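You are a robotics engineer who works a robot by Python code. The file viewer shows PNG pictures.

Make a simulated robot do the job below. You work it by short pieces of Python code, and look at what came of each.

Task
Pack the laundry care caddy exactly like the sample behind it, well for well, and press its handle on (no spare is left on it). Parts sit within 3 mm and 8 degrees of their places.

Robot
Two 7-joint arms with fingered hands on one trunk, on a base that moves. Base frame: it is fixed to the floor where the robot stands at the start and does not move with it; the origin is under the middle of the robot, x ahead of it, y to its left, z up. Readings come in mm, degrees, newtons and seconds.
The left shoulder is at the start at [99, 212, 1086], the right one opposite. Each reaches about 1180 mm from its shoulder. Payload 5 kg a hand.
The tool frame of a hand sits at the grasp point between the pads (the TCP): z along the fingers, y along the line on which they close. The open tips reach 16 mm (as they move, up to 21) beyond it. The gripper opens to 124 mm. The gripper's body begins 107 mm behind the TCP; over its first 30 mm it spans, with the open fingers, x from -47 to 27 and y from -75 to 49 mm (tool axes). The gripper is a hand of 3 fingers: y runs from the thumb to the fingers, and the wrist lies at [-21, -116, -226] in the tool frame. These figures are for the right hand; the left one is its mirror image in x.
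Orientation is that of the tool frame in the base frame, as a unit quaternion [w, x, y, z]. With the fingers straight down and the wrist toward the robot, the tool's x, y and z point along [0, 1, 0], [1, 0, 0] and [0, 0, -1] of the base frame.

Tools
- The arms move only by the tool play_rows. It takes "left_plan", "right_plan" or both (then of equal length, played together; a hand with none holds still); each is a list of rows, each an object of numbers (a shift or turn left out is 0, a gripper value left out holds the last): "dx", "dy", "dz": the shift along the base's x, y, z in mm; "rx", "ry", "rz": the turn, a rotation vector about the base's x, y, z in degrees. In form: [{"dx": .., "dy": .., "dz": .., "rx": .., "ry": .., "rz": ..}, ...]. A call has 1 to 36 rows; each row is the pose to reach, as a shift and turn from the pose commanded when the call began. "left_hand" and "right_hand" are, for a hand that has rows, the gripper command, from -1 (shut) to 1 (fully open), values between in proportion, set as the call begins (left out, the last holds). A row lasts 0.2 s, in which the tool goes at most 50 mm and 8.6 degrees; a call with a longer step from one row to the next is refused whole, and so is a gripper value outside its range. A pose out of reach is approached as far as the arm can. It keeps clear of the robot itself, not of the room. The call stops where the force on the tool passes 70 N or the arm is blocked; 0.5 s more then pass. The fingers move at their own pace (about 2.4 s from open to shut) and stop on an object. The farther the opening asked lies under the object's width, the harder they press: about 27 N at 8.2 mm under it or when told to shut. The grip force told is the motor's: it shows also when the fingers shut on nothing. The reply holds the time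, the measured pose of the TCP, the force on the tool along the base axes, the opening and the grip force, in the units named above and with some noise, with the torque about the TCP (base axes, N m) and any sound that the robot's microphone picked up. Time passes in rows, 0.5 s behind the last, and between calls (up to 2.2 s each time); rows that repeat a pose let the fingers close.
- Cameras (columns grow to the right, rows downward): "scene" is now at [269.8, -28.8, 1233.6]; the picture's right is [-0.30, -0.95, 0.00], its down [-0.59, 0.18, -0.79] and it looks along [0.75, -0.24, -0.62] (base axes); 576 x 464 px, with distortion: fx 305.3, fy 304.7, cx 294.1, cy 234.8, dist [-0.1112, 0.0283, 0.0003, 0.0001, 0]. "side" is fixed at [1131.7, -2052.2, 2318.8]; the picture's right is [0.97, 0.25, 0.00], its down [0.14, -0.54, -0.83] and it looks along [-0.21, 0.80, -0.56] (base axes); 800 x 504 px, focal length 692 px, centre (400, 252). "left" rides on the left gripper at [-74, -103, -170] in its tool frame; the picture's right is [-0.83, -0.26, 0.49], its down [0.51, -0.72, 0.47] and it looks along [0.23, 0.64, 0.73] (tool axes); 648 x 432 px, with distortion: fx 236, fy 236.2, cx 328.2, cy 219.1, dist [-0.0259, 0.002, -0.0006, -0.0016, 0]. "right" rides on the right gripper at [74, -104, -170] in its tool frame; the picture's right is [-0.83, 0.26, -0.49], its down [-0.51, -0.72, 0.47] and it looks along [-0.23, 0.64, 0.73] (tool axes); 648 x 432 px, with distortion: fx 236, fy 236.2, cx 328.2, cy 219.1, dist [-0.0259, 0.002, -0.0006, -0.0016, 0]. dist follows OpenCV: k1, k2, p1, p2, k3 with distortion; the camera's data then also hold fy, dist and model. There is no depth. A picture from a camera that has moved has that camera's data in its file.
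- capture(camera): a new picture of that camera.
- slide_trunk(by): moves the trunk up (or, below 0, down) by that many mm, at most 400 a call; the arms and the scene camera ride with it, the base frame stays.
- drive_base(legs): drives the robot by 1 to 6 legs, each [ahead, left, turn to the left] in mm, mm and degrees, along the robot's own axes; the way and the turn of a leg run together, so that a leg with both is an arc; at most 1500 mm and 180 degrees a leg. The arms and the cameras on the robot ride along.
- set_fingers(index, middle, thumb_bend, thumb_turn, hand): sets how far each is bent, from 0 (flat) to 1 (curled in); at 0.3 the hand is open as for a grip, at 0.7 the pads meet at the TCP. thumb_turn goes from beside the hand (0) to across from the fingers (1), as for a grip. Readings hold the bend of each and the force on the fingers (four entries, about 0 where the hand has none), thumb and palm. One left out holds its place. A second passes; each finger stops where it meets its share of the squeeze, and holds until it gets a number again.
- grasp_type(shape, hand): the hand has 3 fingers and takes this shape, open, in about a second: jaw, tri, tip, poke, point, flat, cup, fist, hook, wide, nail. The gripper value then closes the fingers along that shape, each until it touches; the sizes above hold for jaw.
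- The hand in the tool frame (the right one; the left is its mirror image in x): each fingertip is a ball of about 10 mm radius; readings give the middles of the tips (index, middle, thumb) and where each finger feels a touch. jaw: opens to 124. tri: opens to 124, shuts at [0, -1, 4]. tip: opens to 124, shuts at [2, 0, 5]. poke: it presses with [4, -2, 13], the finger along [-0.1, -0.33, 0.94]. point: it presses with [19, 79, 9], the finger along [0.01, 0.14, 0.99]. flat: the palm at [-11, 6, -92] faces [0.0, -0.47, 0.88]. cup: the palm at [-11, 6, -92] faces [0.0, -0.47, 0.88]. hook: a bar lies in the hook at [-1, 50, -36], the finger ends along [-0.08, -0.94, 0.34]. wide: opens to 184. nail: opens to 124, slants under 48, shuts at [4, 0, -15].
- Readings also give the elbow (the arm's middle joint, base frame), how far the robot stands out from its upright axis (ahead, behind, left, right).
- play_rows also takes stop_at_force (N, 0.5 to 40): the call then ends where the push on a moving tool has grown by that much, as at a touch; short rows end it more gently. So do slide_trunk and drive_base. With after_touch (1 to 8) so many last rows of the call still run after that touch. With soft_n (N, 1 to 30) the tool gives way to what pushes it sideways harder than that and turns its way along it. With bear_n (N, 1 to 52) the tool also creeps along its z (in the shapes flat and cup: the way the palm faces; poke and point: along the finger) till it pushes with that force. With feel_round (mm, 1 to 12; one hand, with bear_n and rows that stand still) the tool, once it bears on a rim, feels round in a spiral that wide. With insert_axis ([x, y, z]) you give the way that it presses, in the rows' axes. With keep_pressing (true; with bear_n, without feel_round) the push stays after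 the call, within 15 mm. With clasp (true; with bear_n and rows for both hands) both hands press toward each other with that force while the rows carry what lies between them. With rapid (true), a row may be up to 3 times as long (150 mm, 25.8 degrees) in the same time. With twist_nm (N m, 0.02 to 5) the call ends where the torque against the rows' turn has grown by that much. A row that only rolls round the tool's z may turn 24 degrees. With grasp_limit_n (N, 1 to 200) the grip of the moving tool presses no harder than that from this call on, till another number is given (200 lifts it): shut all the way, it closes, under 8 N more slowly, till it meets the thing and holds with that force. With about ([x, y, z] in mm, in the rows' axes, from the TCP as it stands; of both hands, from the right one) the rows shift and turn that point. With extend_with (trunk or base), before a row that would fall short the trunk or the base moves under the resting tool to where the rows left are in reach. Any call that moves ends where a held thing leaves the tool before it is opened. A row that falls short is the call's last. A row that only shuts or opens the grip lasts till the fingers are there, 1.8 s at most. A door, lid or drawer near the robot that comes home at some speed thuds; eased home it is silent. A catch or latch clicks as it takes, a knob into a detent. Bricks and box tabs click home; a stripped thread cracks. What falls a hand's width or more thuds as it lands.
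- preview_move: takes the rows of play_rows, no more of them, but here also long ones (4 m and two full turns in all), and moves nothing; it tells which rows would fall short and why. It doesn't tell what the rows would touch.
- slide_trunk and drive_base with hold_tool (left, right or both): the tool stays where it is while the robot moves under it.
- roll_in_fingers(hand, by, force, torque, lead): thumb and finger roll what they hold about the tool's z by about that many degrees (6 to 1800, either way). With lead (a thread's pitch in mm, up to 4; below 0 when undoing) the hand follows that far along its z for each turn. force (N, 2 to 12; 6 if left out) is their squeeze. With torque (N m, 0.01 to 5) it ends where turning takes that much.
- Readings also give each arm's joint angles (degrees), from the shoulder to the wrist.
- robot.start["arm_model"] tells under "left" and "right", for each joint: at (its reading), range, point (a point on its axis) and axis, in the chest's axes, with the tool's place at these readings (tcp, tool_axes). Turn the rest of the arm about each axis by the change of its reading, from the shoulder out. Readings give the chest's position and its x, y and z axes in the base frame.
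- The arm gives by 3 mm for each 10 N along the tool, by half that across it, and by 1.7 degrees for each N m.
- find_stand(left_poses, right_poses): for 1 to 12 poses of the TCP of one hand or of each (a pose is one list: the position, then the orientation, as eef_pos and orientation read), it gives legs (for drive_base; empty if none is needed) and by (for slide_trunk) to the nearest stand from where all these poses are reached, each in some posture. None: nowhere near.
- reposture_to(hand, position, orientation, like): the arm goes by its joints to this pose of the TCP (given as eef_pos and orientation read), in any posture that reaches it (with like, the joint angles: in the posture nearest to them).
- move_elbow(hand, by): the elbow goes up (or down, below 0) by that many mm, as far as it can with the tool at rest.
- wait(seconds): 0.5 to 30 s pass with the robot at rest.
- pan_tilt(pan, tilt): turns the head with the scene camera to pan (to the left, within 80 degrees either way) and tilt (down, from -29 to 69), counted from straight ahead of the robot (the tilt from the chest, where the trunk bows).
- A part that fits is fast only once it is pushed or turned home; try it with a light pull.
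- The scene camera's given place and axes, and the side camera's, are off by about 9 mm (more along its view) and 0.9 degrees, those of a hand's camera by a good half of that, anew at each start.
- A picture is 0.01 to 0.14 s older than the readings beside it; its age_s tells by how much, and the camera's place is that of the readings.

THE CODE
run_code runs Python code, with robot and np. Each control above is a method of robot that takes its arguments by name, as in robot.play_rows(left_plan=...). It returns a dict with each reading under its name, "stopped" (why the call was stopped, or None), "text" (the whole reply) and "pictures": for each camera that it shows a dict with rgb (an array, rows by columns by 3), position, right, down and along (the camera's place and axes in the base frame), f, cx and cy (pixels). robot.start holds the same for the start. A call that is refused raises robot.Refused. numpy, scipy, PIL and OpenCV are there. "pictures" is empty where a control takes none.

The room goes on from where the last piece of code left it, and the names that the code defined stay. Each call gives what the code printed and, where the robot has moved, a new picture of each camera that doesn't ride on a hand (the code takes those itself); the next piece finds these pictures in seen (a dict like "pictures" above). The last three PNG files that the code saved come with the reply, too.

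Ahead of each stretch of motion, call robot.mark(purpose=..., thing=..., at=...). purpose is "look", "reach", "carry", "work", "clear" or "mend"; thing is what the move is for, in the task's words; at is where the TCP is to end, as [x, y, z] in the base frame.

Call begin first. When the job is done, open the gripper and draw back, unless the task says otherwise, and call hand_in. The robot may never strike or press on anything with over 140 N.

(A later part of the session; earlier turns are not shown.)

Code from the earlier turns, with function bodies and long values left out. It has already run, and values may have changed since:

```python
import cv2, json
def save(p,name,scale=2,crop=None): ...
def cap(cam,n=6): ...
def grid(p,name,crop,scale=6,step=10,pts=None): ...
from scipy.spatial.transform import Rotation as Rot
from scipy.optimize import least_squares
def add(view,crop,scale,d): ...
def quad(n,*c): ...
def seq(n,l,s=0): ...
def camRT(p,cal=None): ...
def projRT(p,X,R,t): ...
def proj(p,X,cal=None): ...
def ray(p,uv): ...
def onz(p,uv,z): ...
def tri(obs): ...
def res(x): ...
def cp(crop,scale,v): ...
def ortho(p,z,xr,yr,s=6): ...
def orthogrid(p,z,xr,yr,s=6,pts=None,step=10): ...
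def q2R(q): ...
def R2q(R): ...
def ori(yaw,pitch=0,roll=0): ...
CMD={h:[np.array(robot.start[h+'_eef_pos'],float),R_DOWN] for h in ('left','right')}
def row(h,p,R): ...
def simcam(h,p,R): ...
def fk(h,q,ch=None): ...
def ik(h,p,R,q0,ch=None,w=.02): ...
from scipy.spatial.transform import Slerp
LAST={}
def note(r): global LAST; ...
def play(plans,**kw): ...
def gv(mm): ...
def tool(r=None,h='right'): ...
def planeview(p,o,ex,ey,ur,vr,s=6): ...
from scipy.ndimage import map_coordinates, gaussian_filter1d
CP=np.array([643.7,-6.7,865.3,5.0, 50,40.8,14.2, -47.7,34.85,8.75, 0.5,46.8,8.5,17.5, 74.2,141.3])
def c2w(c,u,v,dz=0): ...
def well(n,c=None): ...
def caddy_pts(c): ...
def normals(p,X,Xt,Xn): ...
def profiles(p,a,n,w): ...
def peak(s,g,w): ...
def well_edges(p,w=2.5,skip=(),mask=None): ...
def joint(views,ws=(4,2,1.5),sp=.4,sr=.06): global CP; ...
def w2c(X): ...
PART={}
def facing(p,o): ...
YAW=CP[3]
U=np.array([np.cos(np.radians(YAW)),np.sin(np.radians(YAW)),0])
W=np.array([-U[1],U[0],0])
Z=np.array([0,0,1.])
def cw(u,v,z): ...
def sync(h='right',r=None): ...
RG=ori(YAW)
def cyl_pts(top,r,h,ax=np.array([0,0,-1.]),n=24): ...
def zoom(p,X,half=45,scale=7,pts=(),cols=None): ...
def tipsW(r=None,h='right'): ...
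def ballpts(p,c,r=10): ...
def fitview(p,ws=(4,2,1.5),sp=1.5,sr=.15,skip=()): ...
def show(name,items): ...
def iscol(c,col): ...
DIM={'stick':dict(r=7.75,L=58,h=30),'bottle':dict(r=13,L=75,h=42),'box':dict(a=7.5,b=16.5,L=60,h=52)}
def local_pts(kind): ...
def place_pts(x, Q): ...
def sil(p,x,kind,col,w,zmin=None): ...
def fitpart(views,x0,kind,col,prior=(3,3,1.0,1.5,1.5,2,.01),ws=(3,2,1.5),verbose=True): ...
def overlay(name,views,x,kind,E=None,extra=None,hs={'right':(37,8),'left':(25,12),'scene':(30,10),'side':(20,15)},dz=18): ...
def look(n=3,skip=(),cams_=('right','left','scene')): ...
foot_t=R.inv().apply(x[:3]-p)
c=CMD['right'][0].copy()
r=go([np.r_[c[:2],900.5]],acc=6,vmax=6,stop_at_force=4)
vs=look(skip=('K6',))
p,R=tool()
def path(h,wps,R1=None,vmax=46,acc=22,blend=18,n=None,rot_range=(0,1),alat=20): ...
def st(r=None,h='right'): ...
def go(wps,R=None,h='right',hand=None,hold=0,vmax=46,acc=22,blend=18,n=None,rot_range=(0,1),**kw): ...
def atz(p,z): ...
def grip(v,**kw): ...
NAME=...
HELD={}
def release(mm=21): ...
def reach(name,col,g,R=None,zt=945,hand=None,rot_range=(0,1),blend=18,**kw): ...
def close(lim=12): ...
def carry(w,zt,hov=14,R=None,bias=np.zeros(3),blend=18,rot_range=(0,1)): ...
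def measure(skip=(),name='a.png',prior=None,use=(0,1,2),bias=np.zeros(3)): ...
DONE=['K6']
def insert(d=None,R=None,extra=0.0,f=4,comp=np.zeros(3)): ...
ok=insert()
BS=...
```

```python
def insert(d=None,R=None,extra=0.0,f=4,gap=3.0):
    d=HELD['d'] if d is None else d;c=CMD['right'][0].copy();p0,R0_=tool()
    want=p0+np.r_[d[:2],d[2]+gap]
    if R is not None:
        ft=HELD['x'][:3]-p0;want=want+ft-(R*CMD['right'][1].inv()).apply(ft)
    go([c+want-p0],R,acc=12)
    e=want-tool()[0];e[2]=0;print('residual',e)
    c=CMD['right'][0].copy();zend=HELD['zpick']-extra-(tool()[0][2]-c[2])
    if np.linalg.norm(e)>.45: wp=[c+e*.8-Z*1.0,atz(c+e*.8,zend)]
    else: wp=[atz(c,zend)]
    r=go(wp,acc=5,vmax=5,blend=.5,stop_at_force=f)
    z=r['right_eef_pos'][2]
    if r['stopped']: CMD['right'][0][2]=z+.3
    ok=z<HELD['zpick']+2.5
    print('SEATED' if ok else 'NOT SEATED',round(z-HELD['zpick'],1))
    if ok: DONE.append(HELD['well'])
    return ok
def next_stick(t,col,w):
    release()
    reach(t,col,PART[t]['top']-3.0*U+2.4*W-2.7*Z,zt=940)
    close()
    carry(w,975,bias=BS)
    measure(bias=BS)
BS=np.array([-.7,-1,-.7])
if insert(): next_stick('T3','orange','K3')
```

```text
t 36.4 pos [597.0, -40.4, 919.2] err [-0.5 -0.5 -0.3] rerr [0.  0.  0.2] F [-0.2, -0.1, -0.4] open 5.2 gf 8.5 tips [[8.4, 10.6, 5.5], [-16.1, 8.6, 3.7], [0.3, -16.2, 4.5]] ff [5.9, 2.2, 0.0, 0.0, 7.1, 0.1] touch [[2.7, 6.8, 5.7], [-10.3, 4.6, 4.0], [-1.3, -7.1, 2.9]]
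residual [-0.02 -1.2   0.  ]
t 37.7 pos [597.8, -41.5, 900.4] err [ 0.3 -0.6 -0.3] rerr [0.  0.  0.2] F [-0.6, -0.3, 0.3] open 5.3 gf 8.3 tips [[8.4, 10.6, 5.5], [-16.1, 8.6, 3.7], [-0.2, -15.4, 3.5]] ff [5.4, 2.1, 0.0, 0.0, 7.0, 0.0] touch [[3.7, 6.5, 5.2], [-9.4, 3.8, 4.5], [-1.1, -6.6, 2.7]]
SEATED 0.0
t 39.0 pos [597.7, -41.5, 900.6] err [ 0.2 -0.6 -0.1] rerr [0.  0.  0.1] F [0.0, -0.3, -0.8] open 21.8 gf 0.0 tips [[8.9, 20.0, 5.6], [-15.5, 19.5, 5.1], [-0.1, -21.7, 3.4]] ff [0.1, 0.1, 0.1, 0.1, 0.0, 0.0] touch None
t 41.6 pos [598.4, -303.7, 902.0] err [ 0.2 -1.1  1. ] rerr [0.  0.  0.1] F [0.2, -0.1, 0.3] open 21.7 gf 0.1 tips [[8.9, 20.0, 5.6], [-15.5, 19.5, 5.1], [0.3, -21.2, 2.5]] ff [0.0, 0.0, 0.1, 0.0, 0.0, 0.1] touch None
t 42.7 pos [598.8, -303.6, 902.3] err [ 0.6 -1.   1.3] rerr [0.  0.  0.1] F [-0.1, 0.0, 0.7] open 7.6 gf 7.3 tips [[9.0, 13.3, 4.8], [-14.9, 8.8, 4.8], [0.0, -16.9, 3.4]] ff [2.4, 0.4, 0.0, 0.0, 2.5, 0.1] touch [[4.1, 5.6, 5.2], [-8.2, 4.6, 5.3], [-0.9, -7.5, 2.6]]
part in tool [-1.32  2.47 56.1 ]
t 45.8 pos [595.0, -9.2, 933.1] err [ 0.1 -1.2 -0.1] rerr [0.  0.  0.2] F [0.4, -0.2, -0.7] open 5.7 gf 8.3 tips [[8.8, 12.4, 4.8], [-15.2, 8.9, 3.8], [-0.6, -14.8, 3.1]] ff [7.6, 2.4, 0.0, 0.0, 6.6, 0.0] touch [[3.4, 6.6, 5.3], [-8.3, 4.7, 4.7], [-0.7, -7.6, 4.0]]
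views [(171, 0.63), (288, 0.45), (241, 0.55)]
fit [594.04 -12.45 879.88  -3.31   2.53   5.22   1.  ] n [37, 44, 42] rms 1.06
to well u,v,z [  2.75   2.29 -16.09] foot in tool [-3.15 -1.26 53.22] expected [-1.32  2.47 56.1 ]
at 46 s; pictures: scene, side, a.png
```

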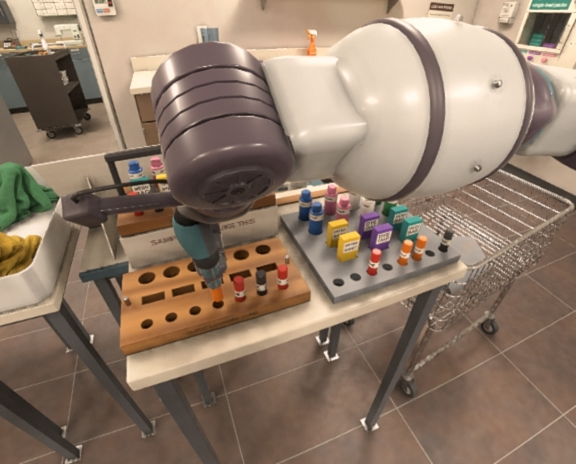

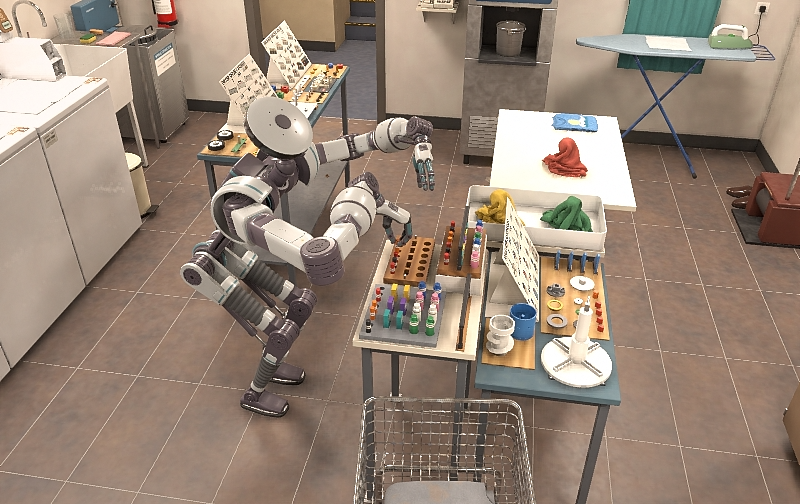

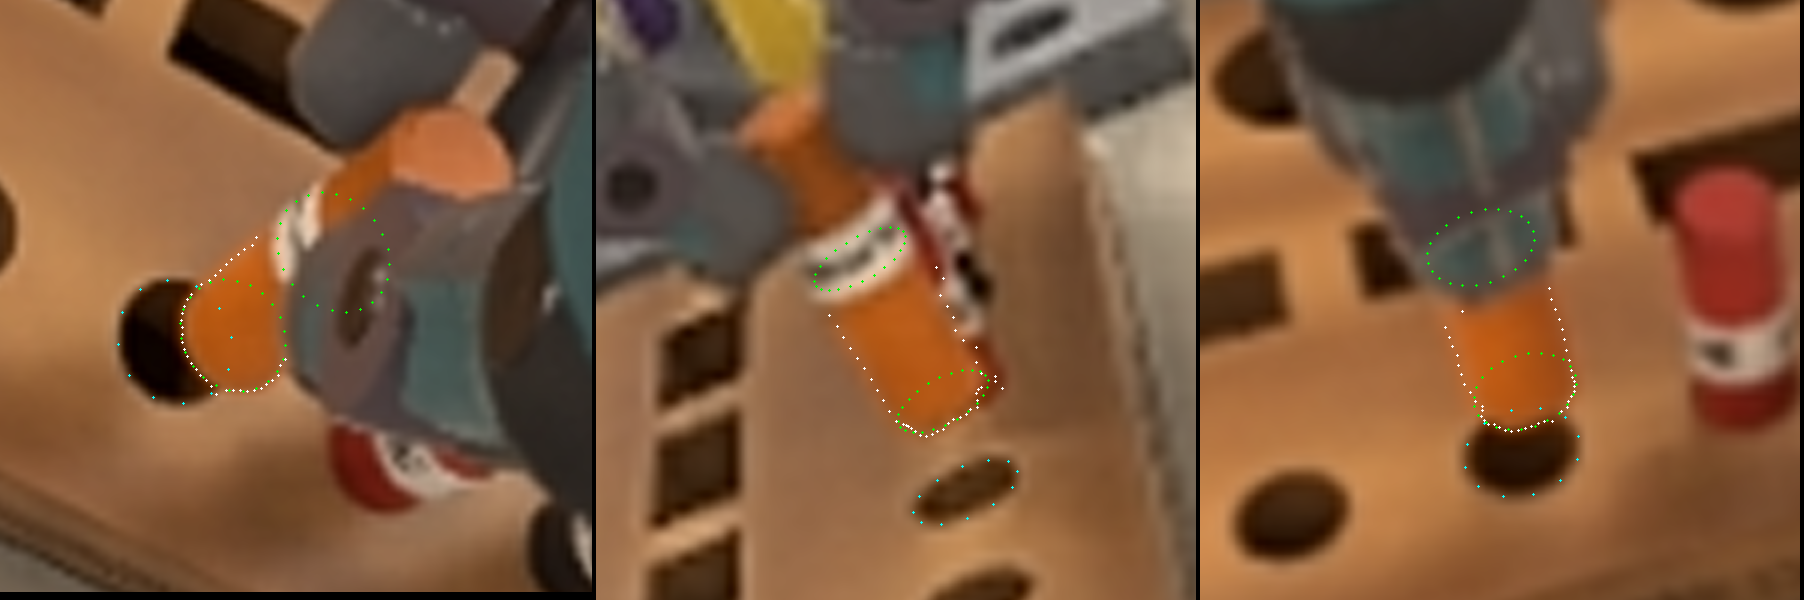

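```python
def touch_centre(r=None):
    t=np.array((r or LAST)['right_touch'],float)
    A=2*(t[1:,:2]-t[0,:2]);b=(t[1:,:2]**2).sum(1)-(t[0,:2]**2).sum();return np.r_[np.linalg.solve(A,b),t[:,2].mean()]
def fitpart(views,x0,kind,col,prior=(3,3,1.0,1.5,1.5,2,.01),ws=(3,2,1.5),verbose=True,through=None):
    x0=np.array(x0,float);x=x0.copy();prior=np.array(prior,float)
    for w in ws:
        E=[sil(p,x,kind,col,w) for p in views]
        def f(y):
            o=[((proj(p,place_pts(y,S))-pt)*n).sum(1)/.35 for p,(S,pt,n) in zip(views,E) if len(S)]
            o=np.concatenate(o) if o else np.zeros(0);o=np.sign(o)*np.sqrt(2.25*np.log1p(o*o/2.25))
            ex=[]
            if through is not None: ex=(place_pts(y,np.array([[0,0,through[2]-y[2]]]))[0]-through)[:2]/.8*2
            return np.r_[o,(y-x0)/prior*2,ex]
        s=least_squares(f,x);x=s.x
    if verbose:print('fit',x,'n',[len(e[0]) for e in E],'rms',np.sqrt(np.mean(s.fun**2)).round(2))
    return x,E
def measure(skip=(),name='a.png',prior=None,use=(0,1,2),bias=np.zeros(3),vs=None):
    vs=vs or look(skip=tuple(skip)+(HELD['well'],)+tuple(DONE));HELD['vs']=vs;p,R=tool();k=HELD['kind'];vs=[vs[i] for i in use]
    e=(R*HELD['Rt']).as_euler('zxy',degrees=True)
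    x0=np.r_[p+R.apply(HELD['foot']+bias),e[1],e[2],e[0],1];th=None
    if k!='box' and len(LAST.get('right_touch',[]))==3:
        try: tc=touch_centre();th=p+R.apply(tc+[-.6,1.6,0]);print('touch centre',tc)
        except Exception as ex: print(ex)
    x,E=fitpart(vs,x0,k,HELD['col'],prior=prior or (3,3,.6,2.5,2.5,3 if k=='box' else .01,.02),through=th)
    w=well(HELD['well']);ring=caddy_pts(CP);ring=ring[0][ring[3]==HELD['well']]
    overlay(name,vs,x,k,E,[ring])
    d=w-x[:3];HELD['d']=d;HELD['x']=x
    print('to well u,v,z',np.round([d@U,d@W,d[2]],2),'foot in tool',R.inv().apply(x[:3]-p),'expected',HELD['foot']);return d
vs=HELD['vs'];print([q['adj'] for q in vs])
measure(bias=BS,vs=vs,use=(0,2));measure(bias=BS,vs=vs,use=(1,2));measure(bias=BS,vs=vs)
p,R=tool()
show('b.png',[planeview(q,HELD['x'][:3],facing(q,HELD['x'][:3]),-Z,(-20,20),(-65,25),9) for q in vs])
```

```text
[array([-0.88, -0.36, -0.28, -0.19, -0.13, -0.22]), array([ 0.31,  0.49,  0.46, -0.02,  0.03, -0.01]), array([ 0.62,  0.08,  0.15, -0.03,  0.06,  0.02])]
touch centre [-1.59  0.35  4.67]
fit [594.8  -12.53 878.52  -1.9    2.42   5.22   0.99] n [35, 41] rms 0.9
to well u,v,z [  2.     2.43 -14.72] foot in tool [-3.29 -0.51 54.58] expected [-1.32  2.47 56.1 ]
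touch centre [-1.59  0.35  4.67]
fit [594.5  -12.23 879.03  -1.28   2.59   5.22   0.99] n [43, 42] rms 0.97
to well u,v,z [  2.27   2.11 -15.24] foot in tool [-2.97 -0.78 54.07] expected [-1.32  2.47 56.1 ]
touch centre [-1.59  0.35  4.67]
fit [594.33 -12.44 879.12  -1.77   2.89   5.22   0.99] n [36, 43, 43] rms 0.93
to well u,v,z [  2.46   2.3  -15.33] foot in tool [-3.16 -0.97 53.98] expected [-1.32  2.47 56.1 ]
at 46 s; pictures: a.png, b.png
```

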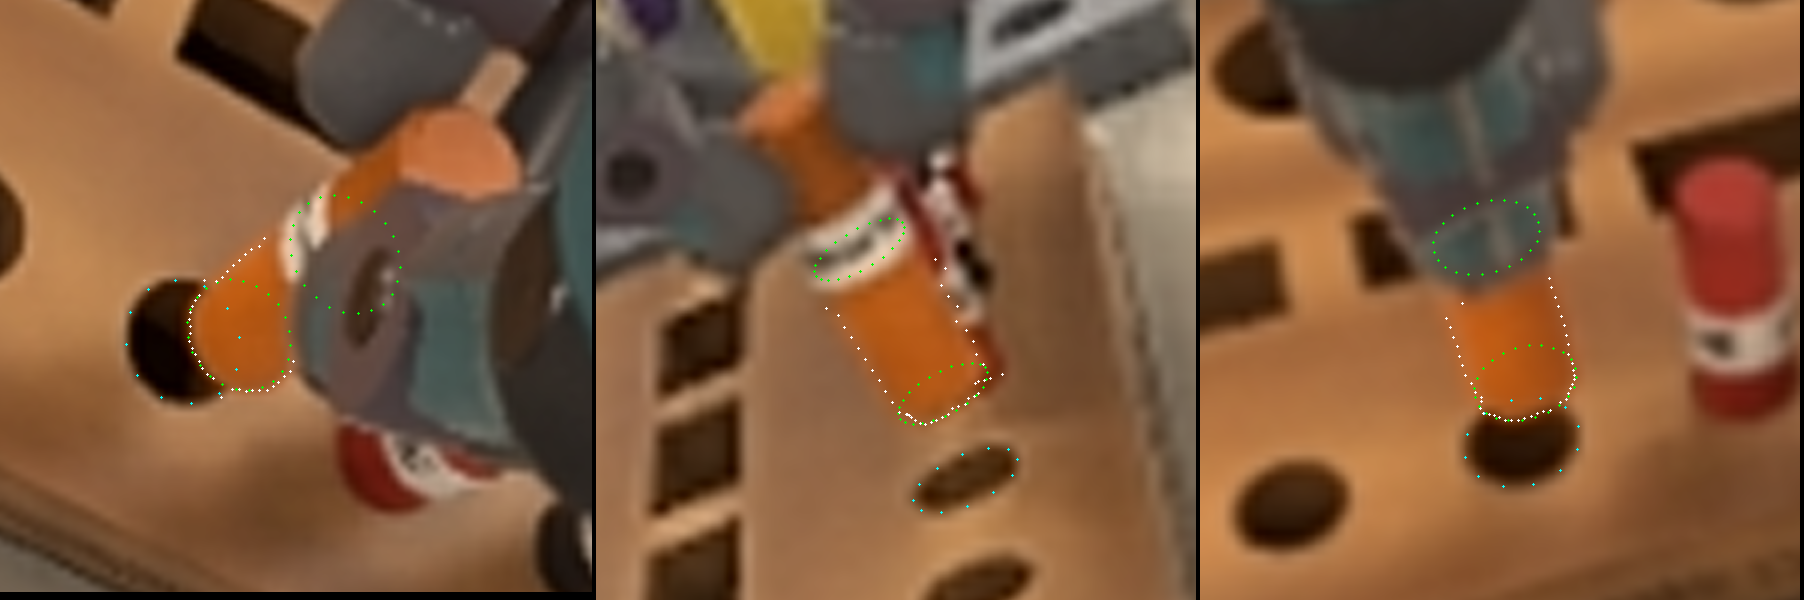

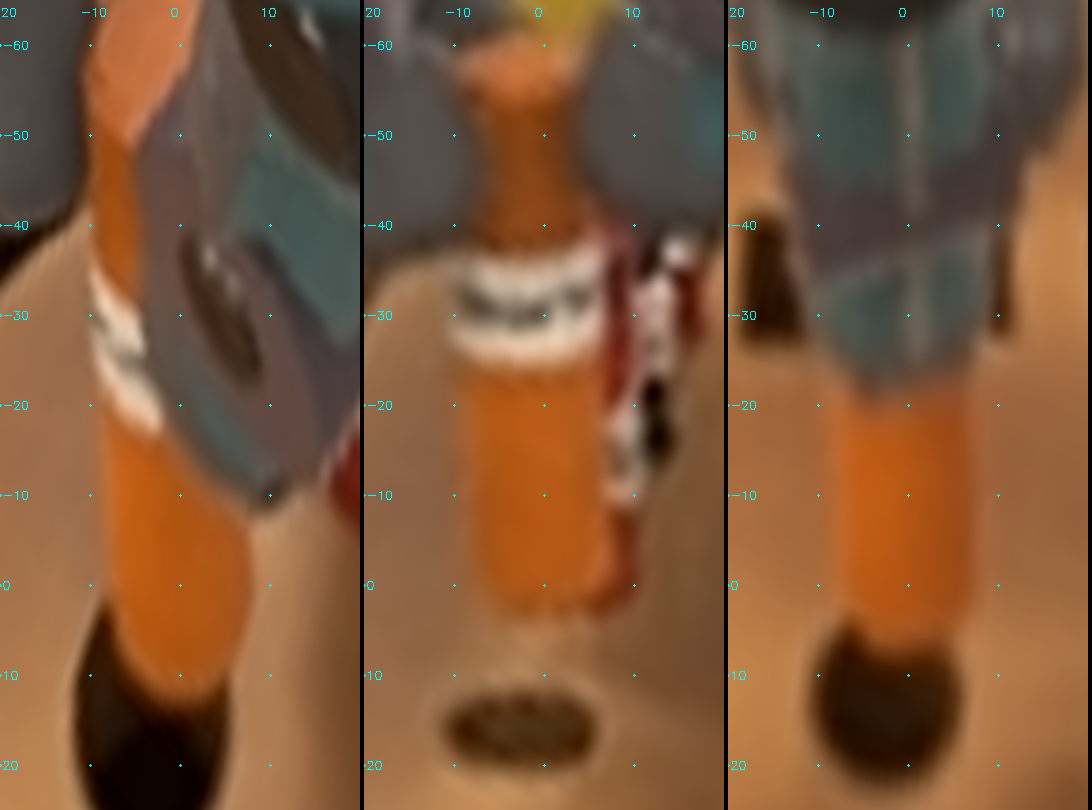

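```python
if insert(2.1*U+2.2*W-15*Z): next_stick('T4','orange','K2')
```

```text
t 46.8 pos [597.0, -5.8, 922.5] err [ 0.2 -0.1  1.3] rerr [0.  0.  0.1] F [0.6, 0.2, -0.1] open 5.1 gf 7.8 tips [[9.8, 10.6, 5.1], [-15.2, 9.1, 5.3], [-0.6, -14.8, 3.1]] ff [8.2, 1.3, 0.0, 0.0, 7.4, 0.1] touch [[4.1, 6.1, 4.6], [-8.2, 5.3, 4.2], [-1.1, -7.1, 3.9]]
residual [-0.11 -1.02  0.  ]
t 48.4 pos [596.1, -5.8, 901.9] err [-0.6  0.7  0.9] rerr [0.  0.  0.2] F [0.1, 0.9, 1.5] open 4.5 gf 8.4 tips [[9.8, 10.6, 5.1], [-15.0, 9.0, 4.7], [-0.6, -16.5, 2.8]] ff [7.7, 1.4, 0.0, 0.1, 6.8, 0.1] touch [[3.4, 6.2, 4.6], [-9.9, 3.9, 5.2], [-1.3, -6.4, 4.0]]
SEATED -0.4
t 49.8 pos [596.7, -6.2, 902.5] err [-0.   0.3  1.5] rerr [0.  0.  0.1] F [-0.1, 0.6, -0.9] open 21.1 gf 0.1 tips [[8.5, 19.9, 4.7], [-15.5, 21.1, 5.0], [-0.5, -21.9, 5.0]] ff [0.1, 0.0, 0.1, 0.0, 0.0, 0.0] touch None
t 52.8 pos [600.4, -336.4, 900.4] err [-0.7 -1.  -0.6] rerr [0.  0.  0.1] F [0.0, 0.5, 0.3] open 21.7 gf 0.2 tips [[9.3, 20.7, 4.9], [-15.2, 19.7, 3.8], [-0.5, -21.9, 5.0]] ff [0.0, 0.1, 0.1, 0.1, 0.0, 0.0] touch None
t 53.9 pos [600.4, -336.2, 900.4] err [-0.7 -0.8 -0.6] rerr [0.  0.  0.1] F [0.0, 0.1, -0.1] open 7.8 gf 5.1 tips [[9.8, 12.8, 4.8], [-15.2, 9.9, 5.7], [0.3, -17.6, 4.3]] ff [0.2, 0.5, 0.1, 0.0, 0.6, 0.0] touch [None, [-7.6, 3.9, 3.4], [-2.4, -8.4, 3.0]]
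part in tool [-1.68  3.8  54.2 ]
t 57.3 pos [590.0, 27.6, 932.1] err [-0.4  0.6  0.8] rerr [0.  0.  0.1] F [-0.5, 0.4, 0.2] open 5.0 gf 12.1 tips [[8.9, 12.2, 5.3], [-15.2, 9.9, 5.7], [-0.2, -13.8, 3.8]] ff [6.8, 4.1, 0.1, 0.0, 10.0, 0.0] touch [[3.5, 7.0, 4.4], [-8.9, 4.5, 3.7], [-0.9, -6.3, 3.5]]
views [(128, 0.55), (260, 0.43), (220, 0.6)]
touch centre [-1.82  1.38  3.87]
fit [591.36  26.48 877.63   0.61   1.74   5.14   1.01] n [35, 41, 38] rms 0.8
to well u,v,z [  1.94  -1.78 -13.84] foot in tool [-1.24  1.25 54.47] expected [-1.68  3.8  54.2 ]
at 57 s; pictures: scene, side, a.png
```

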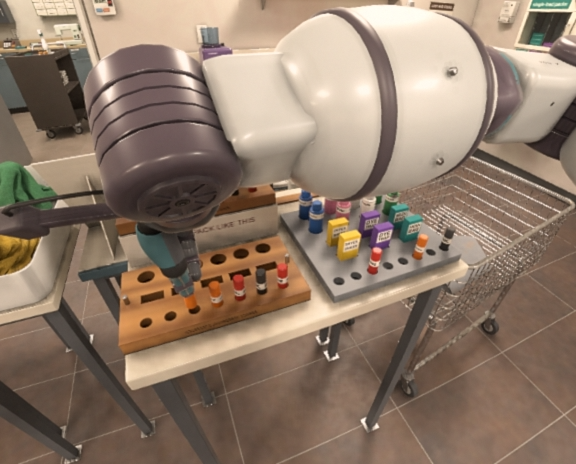

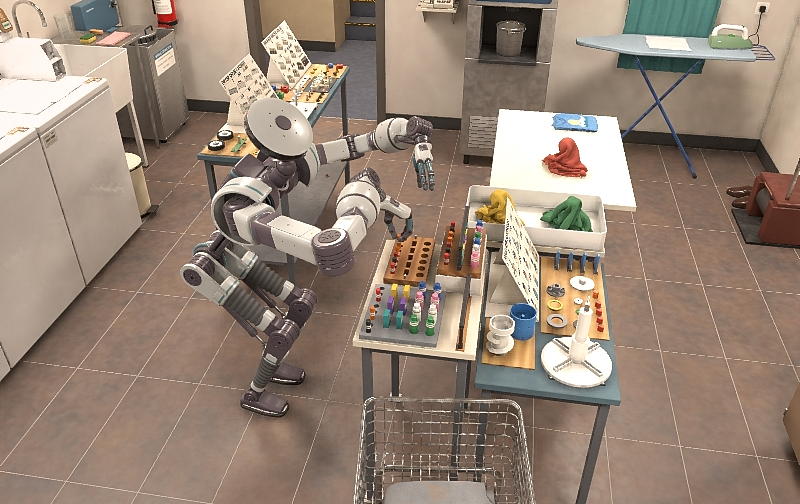

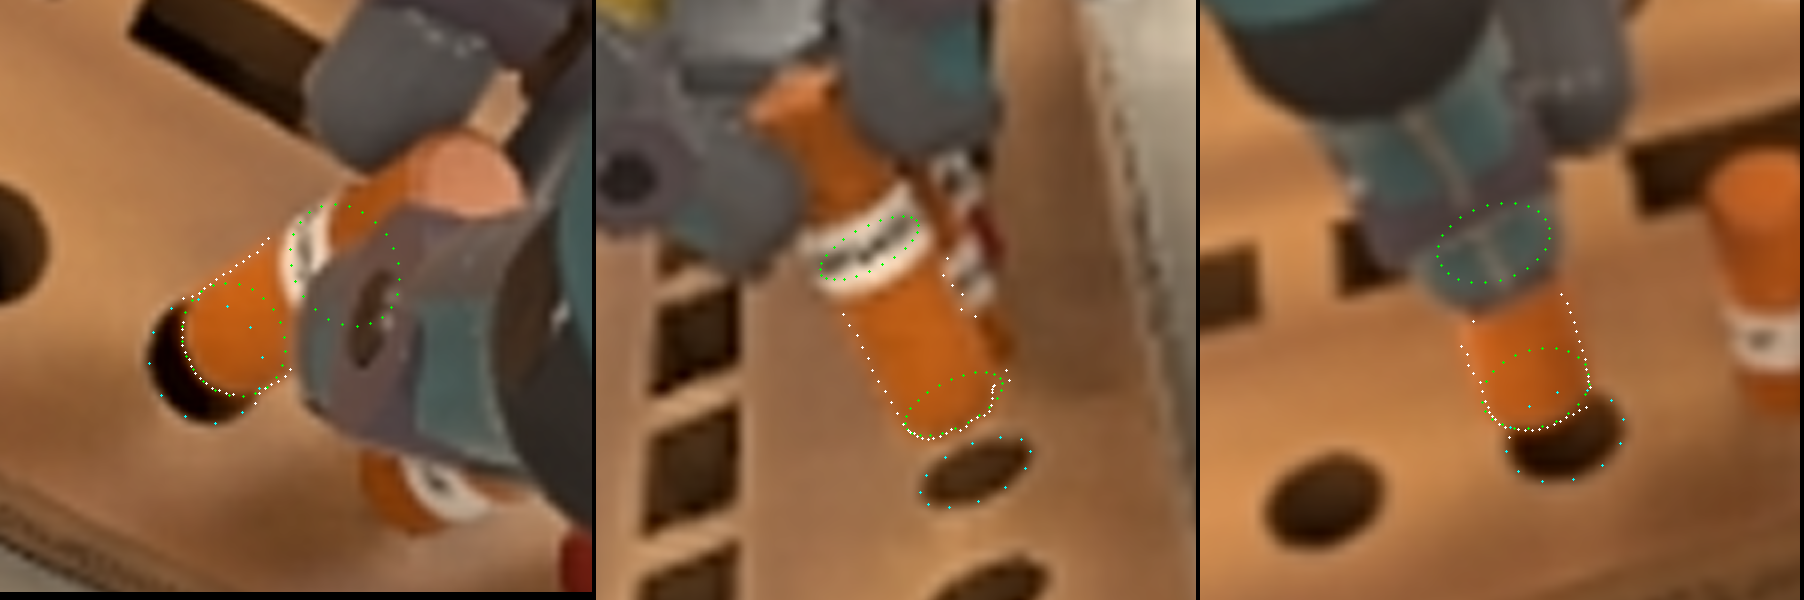

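```python
def play(plans,**kw):
    args={h+'_plan':[row(h,p,R) for p,R in pl] for h,pl in plans.items()}
    if max(np.linalg.norm(pl[-1][0]-CMD[h][0]) for h,pl in plans.items())>60:
        t=robot.preview_move(**args)['text']
        if not t.startswith('every row is in reach'): raise RuntimeError(t)
    r=note(robot.play_rows(**args,**kw))
    for h,pl in plans.items(): CMD[h]=[np.array(pl[-1][0],float),pl[-1][1]]
    if r['stopped']: print('STOPPED:',r['stopped'])
    return r
def close(lim=12):
    r=grip(-1,grasp_limit_n=lim,hold=1);p,R=tool();HELD['p']=p;HELD['R']=R
    foot=PART[HELD['name']]['top']-Z*DIM[HELD['kind']]['L'];HELD['foot']=R.inv().apply(foot-p);HELD['zpick']=p[2]
    HELD['Rt']=R.inv()*Rot.from_euler('z',PART[HELD['name']]['yaw'],degrees=True)
    print('part in tool',HELD['foot'])
    assert r['right_finger forces'][4]>.4,'no grip'
    return r
BS=np.array([-.7,-1.8,-.7])
if insert(): next_stick('T7','black','K1')
```

```text
t 58.0 pos [592.8, 25.1, 920.4] err [ 0.3 -0.3 -0.1] rerr [0.  0.  0.1] F [-0.5, 0.5, -0.9] open 5.0 gf 12.7 tips [[8.9, 12.2, 5.3], [-15.2, 9.9, 5.7], [-0.2, -13.8, 3.8]] ff [6.9, 4.1, 0.0, 0.0, 10.0, 0.0] touch [[4.0, 7.2, 5.1], [-8.8, 5.4, 3.5], [-1.3, -6.3, 2.9]]
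residual [-0.71  0.9   0.  ]
STOPPED: stopped in row 6 (right hand): the force on the tool changed by as much as was asked; the commanded pose now lies on the row's line, as far along as the tool got
t 60.0 pos [591.2, 24.8, 901.6] err [-0.8 -1.3  1.1] rerr [0.  0.  0.1] F [0.3, 1.3, 4.1] open 5.0 gf 12.3 tips [[8.9, 12.2, 5.3], [-15.2, 8.0, 5.1], [-0.2, -13.8, 3.8]] ff [8.7, 4.7, 0.0, 0.0, 10.6, 0.0] touch [[4.3, 6.4, 4.5], [-7.8, 5.5, 3.8], [-1.0, -6.0, 2.5]]
SEATED 1.2
t 61.4 pos [592.0, 27.0, 899.8] err [ 0.   0.9 -2.1] rerr [0.  0.  0.1] F [0.2, 0.4, 0.5] open 22.4 gf 0.1 tips [[9.2, 19.7, 5.5], [-15.2, 20.8, 3.9], [0.5, -22.2, 2.2]] ff [0.0, 0.0, 0.0, 0.1, 0.0, 0.0] touch None
t 65.0 pos [610.1, -434.4, 899.0] err [ 0.1 -0.5 -2. ] rerr [0.  0.  0.2] F [-0.4, 0.5, -0.3] open 22.6 gf 0.1 tips [[9.2, 19.7, 5.5], [-16.3, 21.1, 3.7], [0.5, -22.2, 2.2]] ff [0.1, 0.1, 0.0, 0.1, 0.0, 0.0] touch None
t 66.3 pos [610.0, -434.3, 899.1] err [ 0.  -0.4 -1.9] rerr [0.  0.  0.1] F [0.7, 0.3, -0.2] open 8.9 gf 6.5 tips [[8.5, 13.5, 4.8], [-16.2, 8.5, 3.9], [-0.5, -16.4, 3.7]] ff [1.1, 0.6, 0.0, 0.1, 1.6, 0.0] touch [[4.2, 6.7, 4.1], [-7.7, 4.5, 4.3], [-1.5, -7.4, 2.2]]
part in tool [-2.03  3.02 52.9 ]
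t 70.5 pos [589.5, 62.8, 927.0] err [ 0.6  0.5 -3. ] rerr [0.  0.  0.2] F [-0.1, 0.5, -0.1] open 5.4 gf 8.5 tips [[8.5, 13.0, 5.6], [-15.3, 8.1, 5.2], [-0.2, -13.5, 2.3]] ff [6.7, 3.4, 0.1, 0.1, 6.1, 0.0] touch [[4.4, 9.1, 4.5], [-7.2, 5.8, 5.3], [-0.7, -6.7, 4.0]]
views [(110, 0.65), (211, 0.54), (195, 0.5)]
touch centre [0.23 1.72 4.6 ]
fit [590.13  58.53 874.68  -4.09   2.61   5.22   0.99] n [14, 46, 14] rms 0.93
to well u,v,z [  0.29   1.14 -10.89] foot in tool [-4.31  0.23 52.32] expected [-2.03  3.02 52.9 ]
at 71 s; pictures: scene, side, a.png
```

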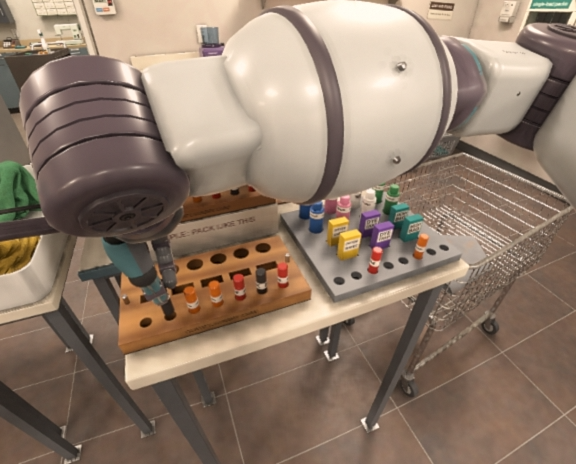

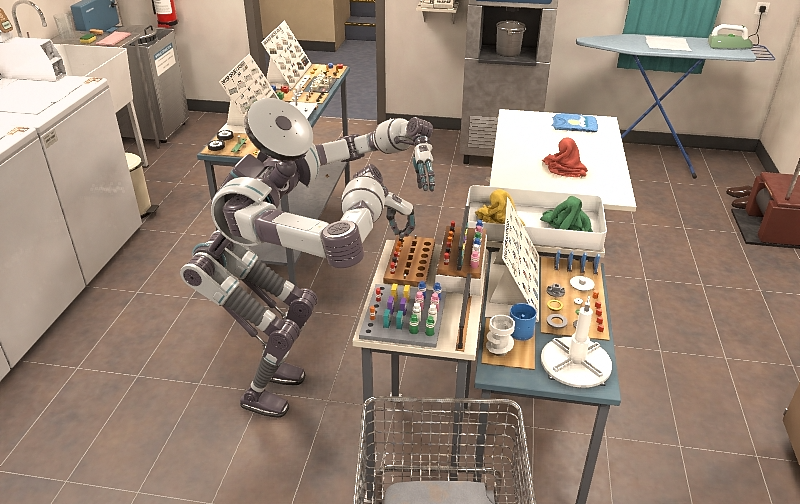

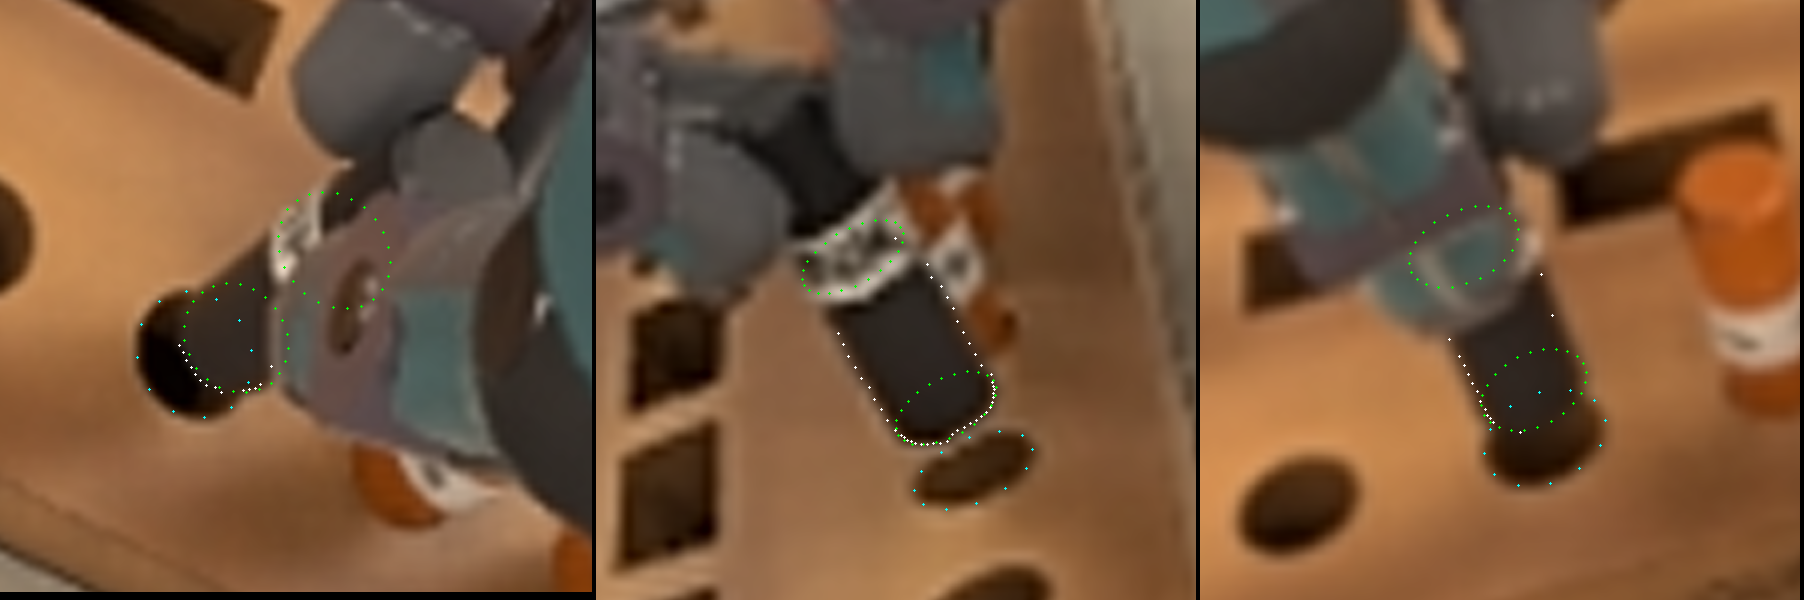

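```python
CMD['right'][0][2]-=2.2
_isc=iscol
def iscol(c,col):
    if col=='black':
        hsv=cv2.cvtColor(np.clip(c,0,255).astype(np.float32)[None]/255,cv2.COLOR_RGB2HSV)[0];return (hsv[:,2]*255<90)&(hsv[:,2]*255>28)&(hsv[:,1]<.52)
    return _isc(c,col)
vs=HELD['vs'];measure(bias=BS,vs=vs)
show('b.png',[planeview(q,HELD['x'][:3],facing(q,HELD['x'][:3]),-Z,(-20,20),(-65,25),9) for q in vs])
```

```text
touch centre [0.23 1.72 4.6 ]
fit [589.77  58.91 874.74  -3.39   3.2    5.22   0.98] n [38, 48, 39] rms 0.85
to well u,v,z [  0.61   0.74 -10.95] foot in tool [-3.9  -0.09 52.26] expected [-2.03  3.02 52.9 ]
at 71 s; pictures: a.png, b.png
```

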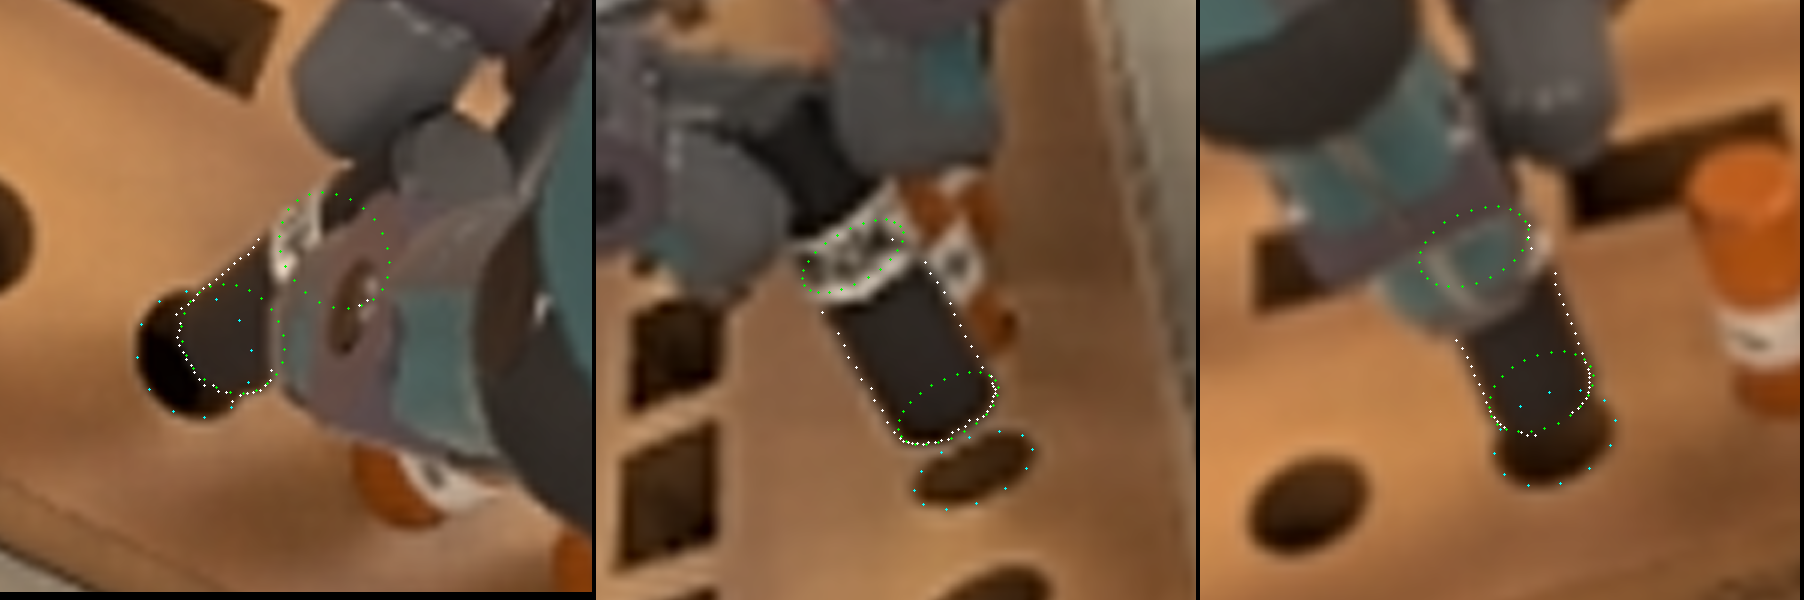

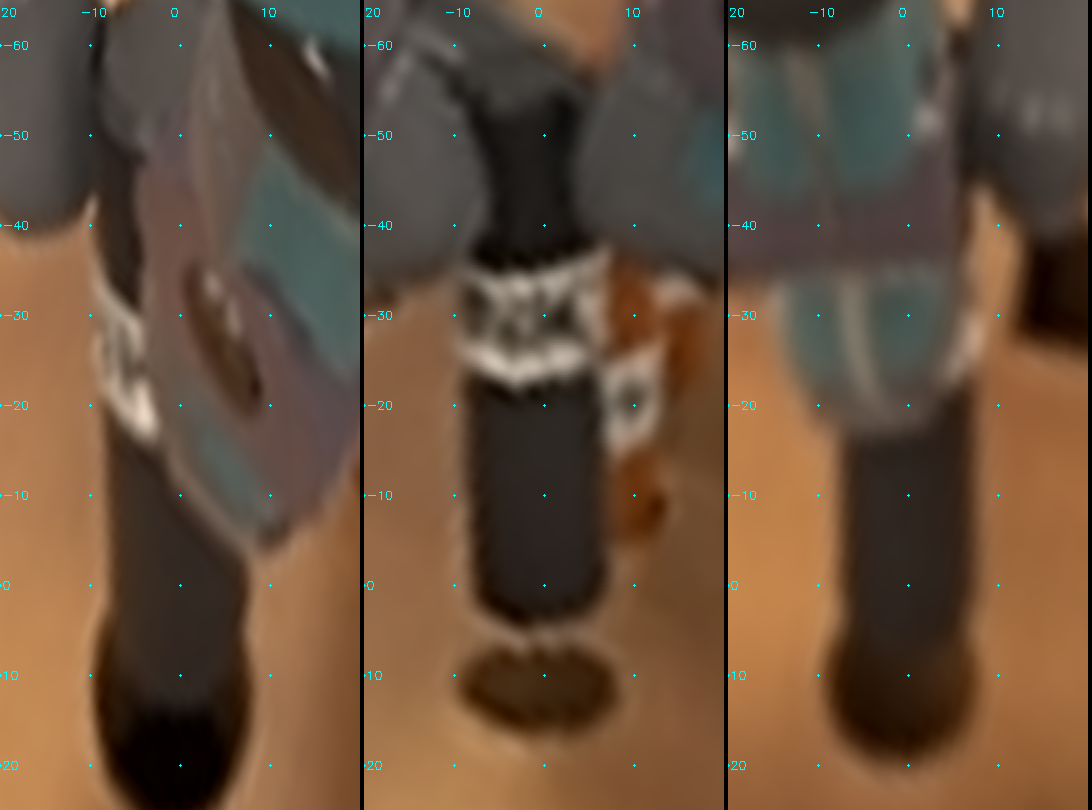

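```python
def release(mm=21):
    robot.mark(purpose='clear',thing=NAME[HELD['col']],at=CMD['right'][0].tolist());r=grip(gv(mm))
    e=r['right_eef_pos'][2]-CMD['right'][0][2]
    if abs(e)>1.4: CMD['right'][0][2]+=e
    return r
BS=np.array([-1,-2,-.7])
if insert(extra=-.5): next_stick('T2','red','K0')
```

```text
t 71.2 pos [589.7, 64.1, 919.9] err [0.3 1.  0.1] rerr [0.  0.  0.1] F [0.1, 0.7, -0.2] open 5.4 gf 8.3 tips [[8.5, 13.0, 5.6], [-15.3, 8.1, 5.2], [-0.2, -13.5, 2.3]] ff [6.7, 3.5, 0.0, 0.1, 6.2, 0.0] touch [[3.9, 7.9, 4.7], [-7.6, 5.8, 4.9], [-0.7, -5.6, 4.2]]
residual [ 0.34 -0.51  0.  ]
t 72.8 pos [590.6, 62.1, 899.4] err [ 0.9 -0.6 -0.1] rerr [0.  0.  0.1] F [-0.9, -0.5, 0.0] open 5.3 gf 8.6 tips [[8.5, 13.0, 5.6], [-15.3, 8.1, 5.2], [-0.2, -13.5, 2.3]] ff [6.5, 3.2, 0.0, 0.0, 6.4, 0.1] touch [[4.3, 7.8, 4.9], [-8.2, 6.5, 3.4], [-0.5, -5.6, 3.4]]
SEATED 0.3
t 74.1 pos [590.5, 62.2, 899.8] err [ 0.8 -0.5  0.3] rerr [0.  0.  0.1] F [0.4, 0.7, 0.6] open 20.5 gf 0.0 tips [[8.6, 20.0, 4.8], [-14.8, 20.0, 5.5], [0.4, -22.5, 4.1]] ff [0.1, 0.1, 0.1, 0.0, 0.0, 0.0] touch None
t 77.1 pos [595.2, -270.0, 901.7] err [-0.  -0.3  0.7] rerr [0.  0.  0.1] F [0.1, 0.2, 0.2] open 20.4 gf 0.2 tips [[8.6, 20.0, 4.8], [-14.8, 20.0, 5.5], [0.4, -22.5, 4.1]] ff [0.1, 0.0, 0.1, 0.1, 0.0, 0.0] touch None
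t 78.4 pos [595.2, -269.8, 902.0] err [-0.  -0.1  1. ] rerr [0.  0.  0.1] F [0.4, 0.0, 0.5] open 5.6 gf 8.1 tips [[8.0, 12.6, 5.3], [-15.8, 9.5, 4.9], [0.3, -15.7, 4.0]] ff [4.8, 1.3, 0.0, 0.0, 6.1, 0.0] touch [[3.8, 6.8, 4.7], [-8.9, 4.7, 5.0], [-1.5, -6.3, 4.3]]
part in tool [-2.34  3.03 55.8 ]
t 82.1 pos [584.6, 97.9, 933.3] err [-1.3  0.2  0.4] rerr [0.  0.  0.1] F [0.2, -0.3, -0.3] open 4.4 gf 8.3 tips [[8.9, 12.4, 4.3], [-14.8, 8.9, 4.3], [-1.3, -15.0, 3.3]] ff [8.6, 3.7, 0.0, 0.1, 7.8, 0.0] touch [[4.9, 6.8, 5.1], [-8.3, 6.7, 4.2], [-1.1, -5.8, 4.9]]
views [(94, 0.59), (178, 0.65), (213, 0.5)]
touch centre [-1.67  2.2   4.73]
fit [587.09  94.12 879.27  -1.59   1.62   5.14   0.99] n [38, 49, 45] rms 0.78
to well u,v,z [  0.13   0.38 -15.48] foot in tool [-4.    2.13 54.03] expected [-2.34  3.03 55.8 ]
at 82 s; pictures: scene, side, a.png
```

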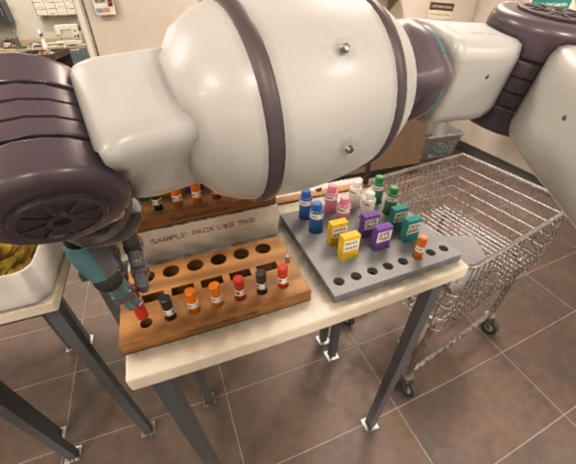

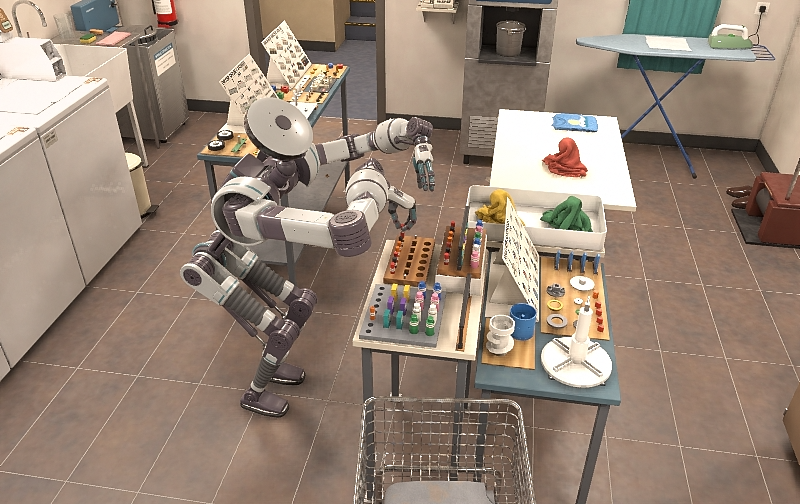

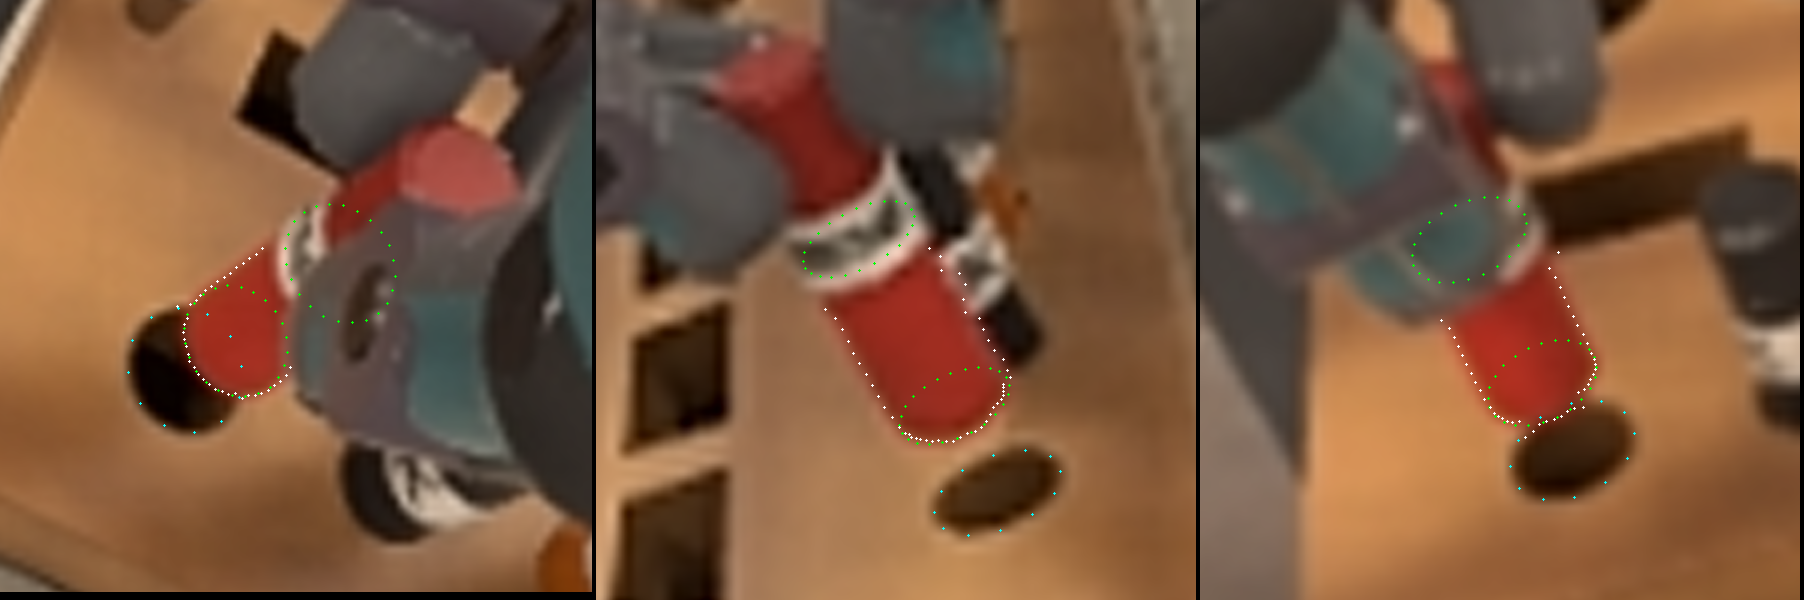

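```python
if insert(extra=-.5):
    release()
    vs=look(6,skip=DONE);p,R=tool();M=R.as_matrix()
    print(LAST['right_fingertips'],LAST['right_joint angles'])
    show('a.png',[planeview(vs[1],p+M[:,0]*x0,M[:,1],M[:,2],(-60,70),(-70,40),7) for x0 in(9,19)])
    save(vs[1],'l.png',2);save(vs[0],'r.png',2)
```

```text
t 83.0 pos [586.1, 98.0, 919.9] err [ 0.1 -0.1 -0.5] rerr [0.  0.  0.1] F [-0.6, -0.8, -1.0] open 4.0 gf 8.1 tips [[8.9, 12.4, 4.3], [-14.8, 8.9, 4.3], [-1.1, -14.7, 4.3]] ff [8.4, 3.9, 0.1, 0.0, 7.2, 0.0] touch [[3.3, 7.0, 4.3], [-7.5, 6.2, 4.0], [-1.0, -6.4, 4.6]]
residual [-1.41  0.29  0.  ]
t 84.4 pos [586.2, 97.9, 903.1] err [ 1.4 -0.5  0.1] rerr [0.  0.  0.2] F [0.0, 0.1, -0.4] open 4.0 gf 9.1 tips [[8.9, 12.4, 4.3], [-14.8, 8.9, 4.3], [-1.1, -14.7, 4.3]] ff [8.3, 4.0, 0.1, 0.1, 7.2, 0.1] touch [[4.3, 6.7, 4.8], [-8.7, 5.7, 4.1], [-1.2, -6.0, 4.0]]
SEATED 1.1
t 85.9 pos [586.1, 97.9, 903.1] err [ 1.3 -0.5  0.1] rerr [0.  0.  0.1] F [0.0, -0.2, -0.4] open 20.9 gf 0.1 tips [[9.0, 21.2, 5.0], [-15.7, 20.6, 5.3], [-0.6, -22.3, 4.5]] ff [0.1, 0.0, 0.1, 0.0, 0.0, 0.0] touch None
views [(86, 0.77), (172, 0.71), (207, 0.61)]
[[9.0, 21.2, 5.0], [-15.7, 20.6, 5.3], [-0.6, -22.3, 4.5]] [136.8, 23.5, -93.1, 128.4, 61.7, -91.4, 100.3]
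at 86 s; pictures: scene, side, a.png, l.png, r.png
```

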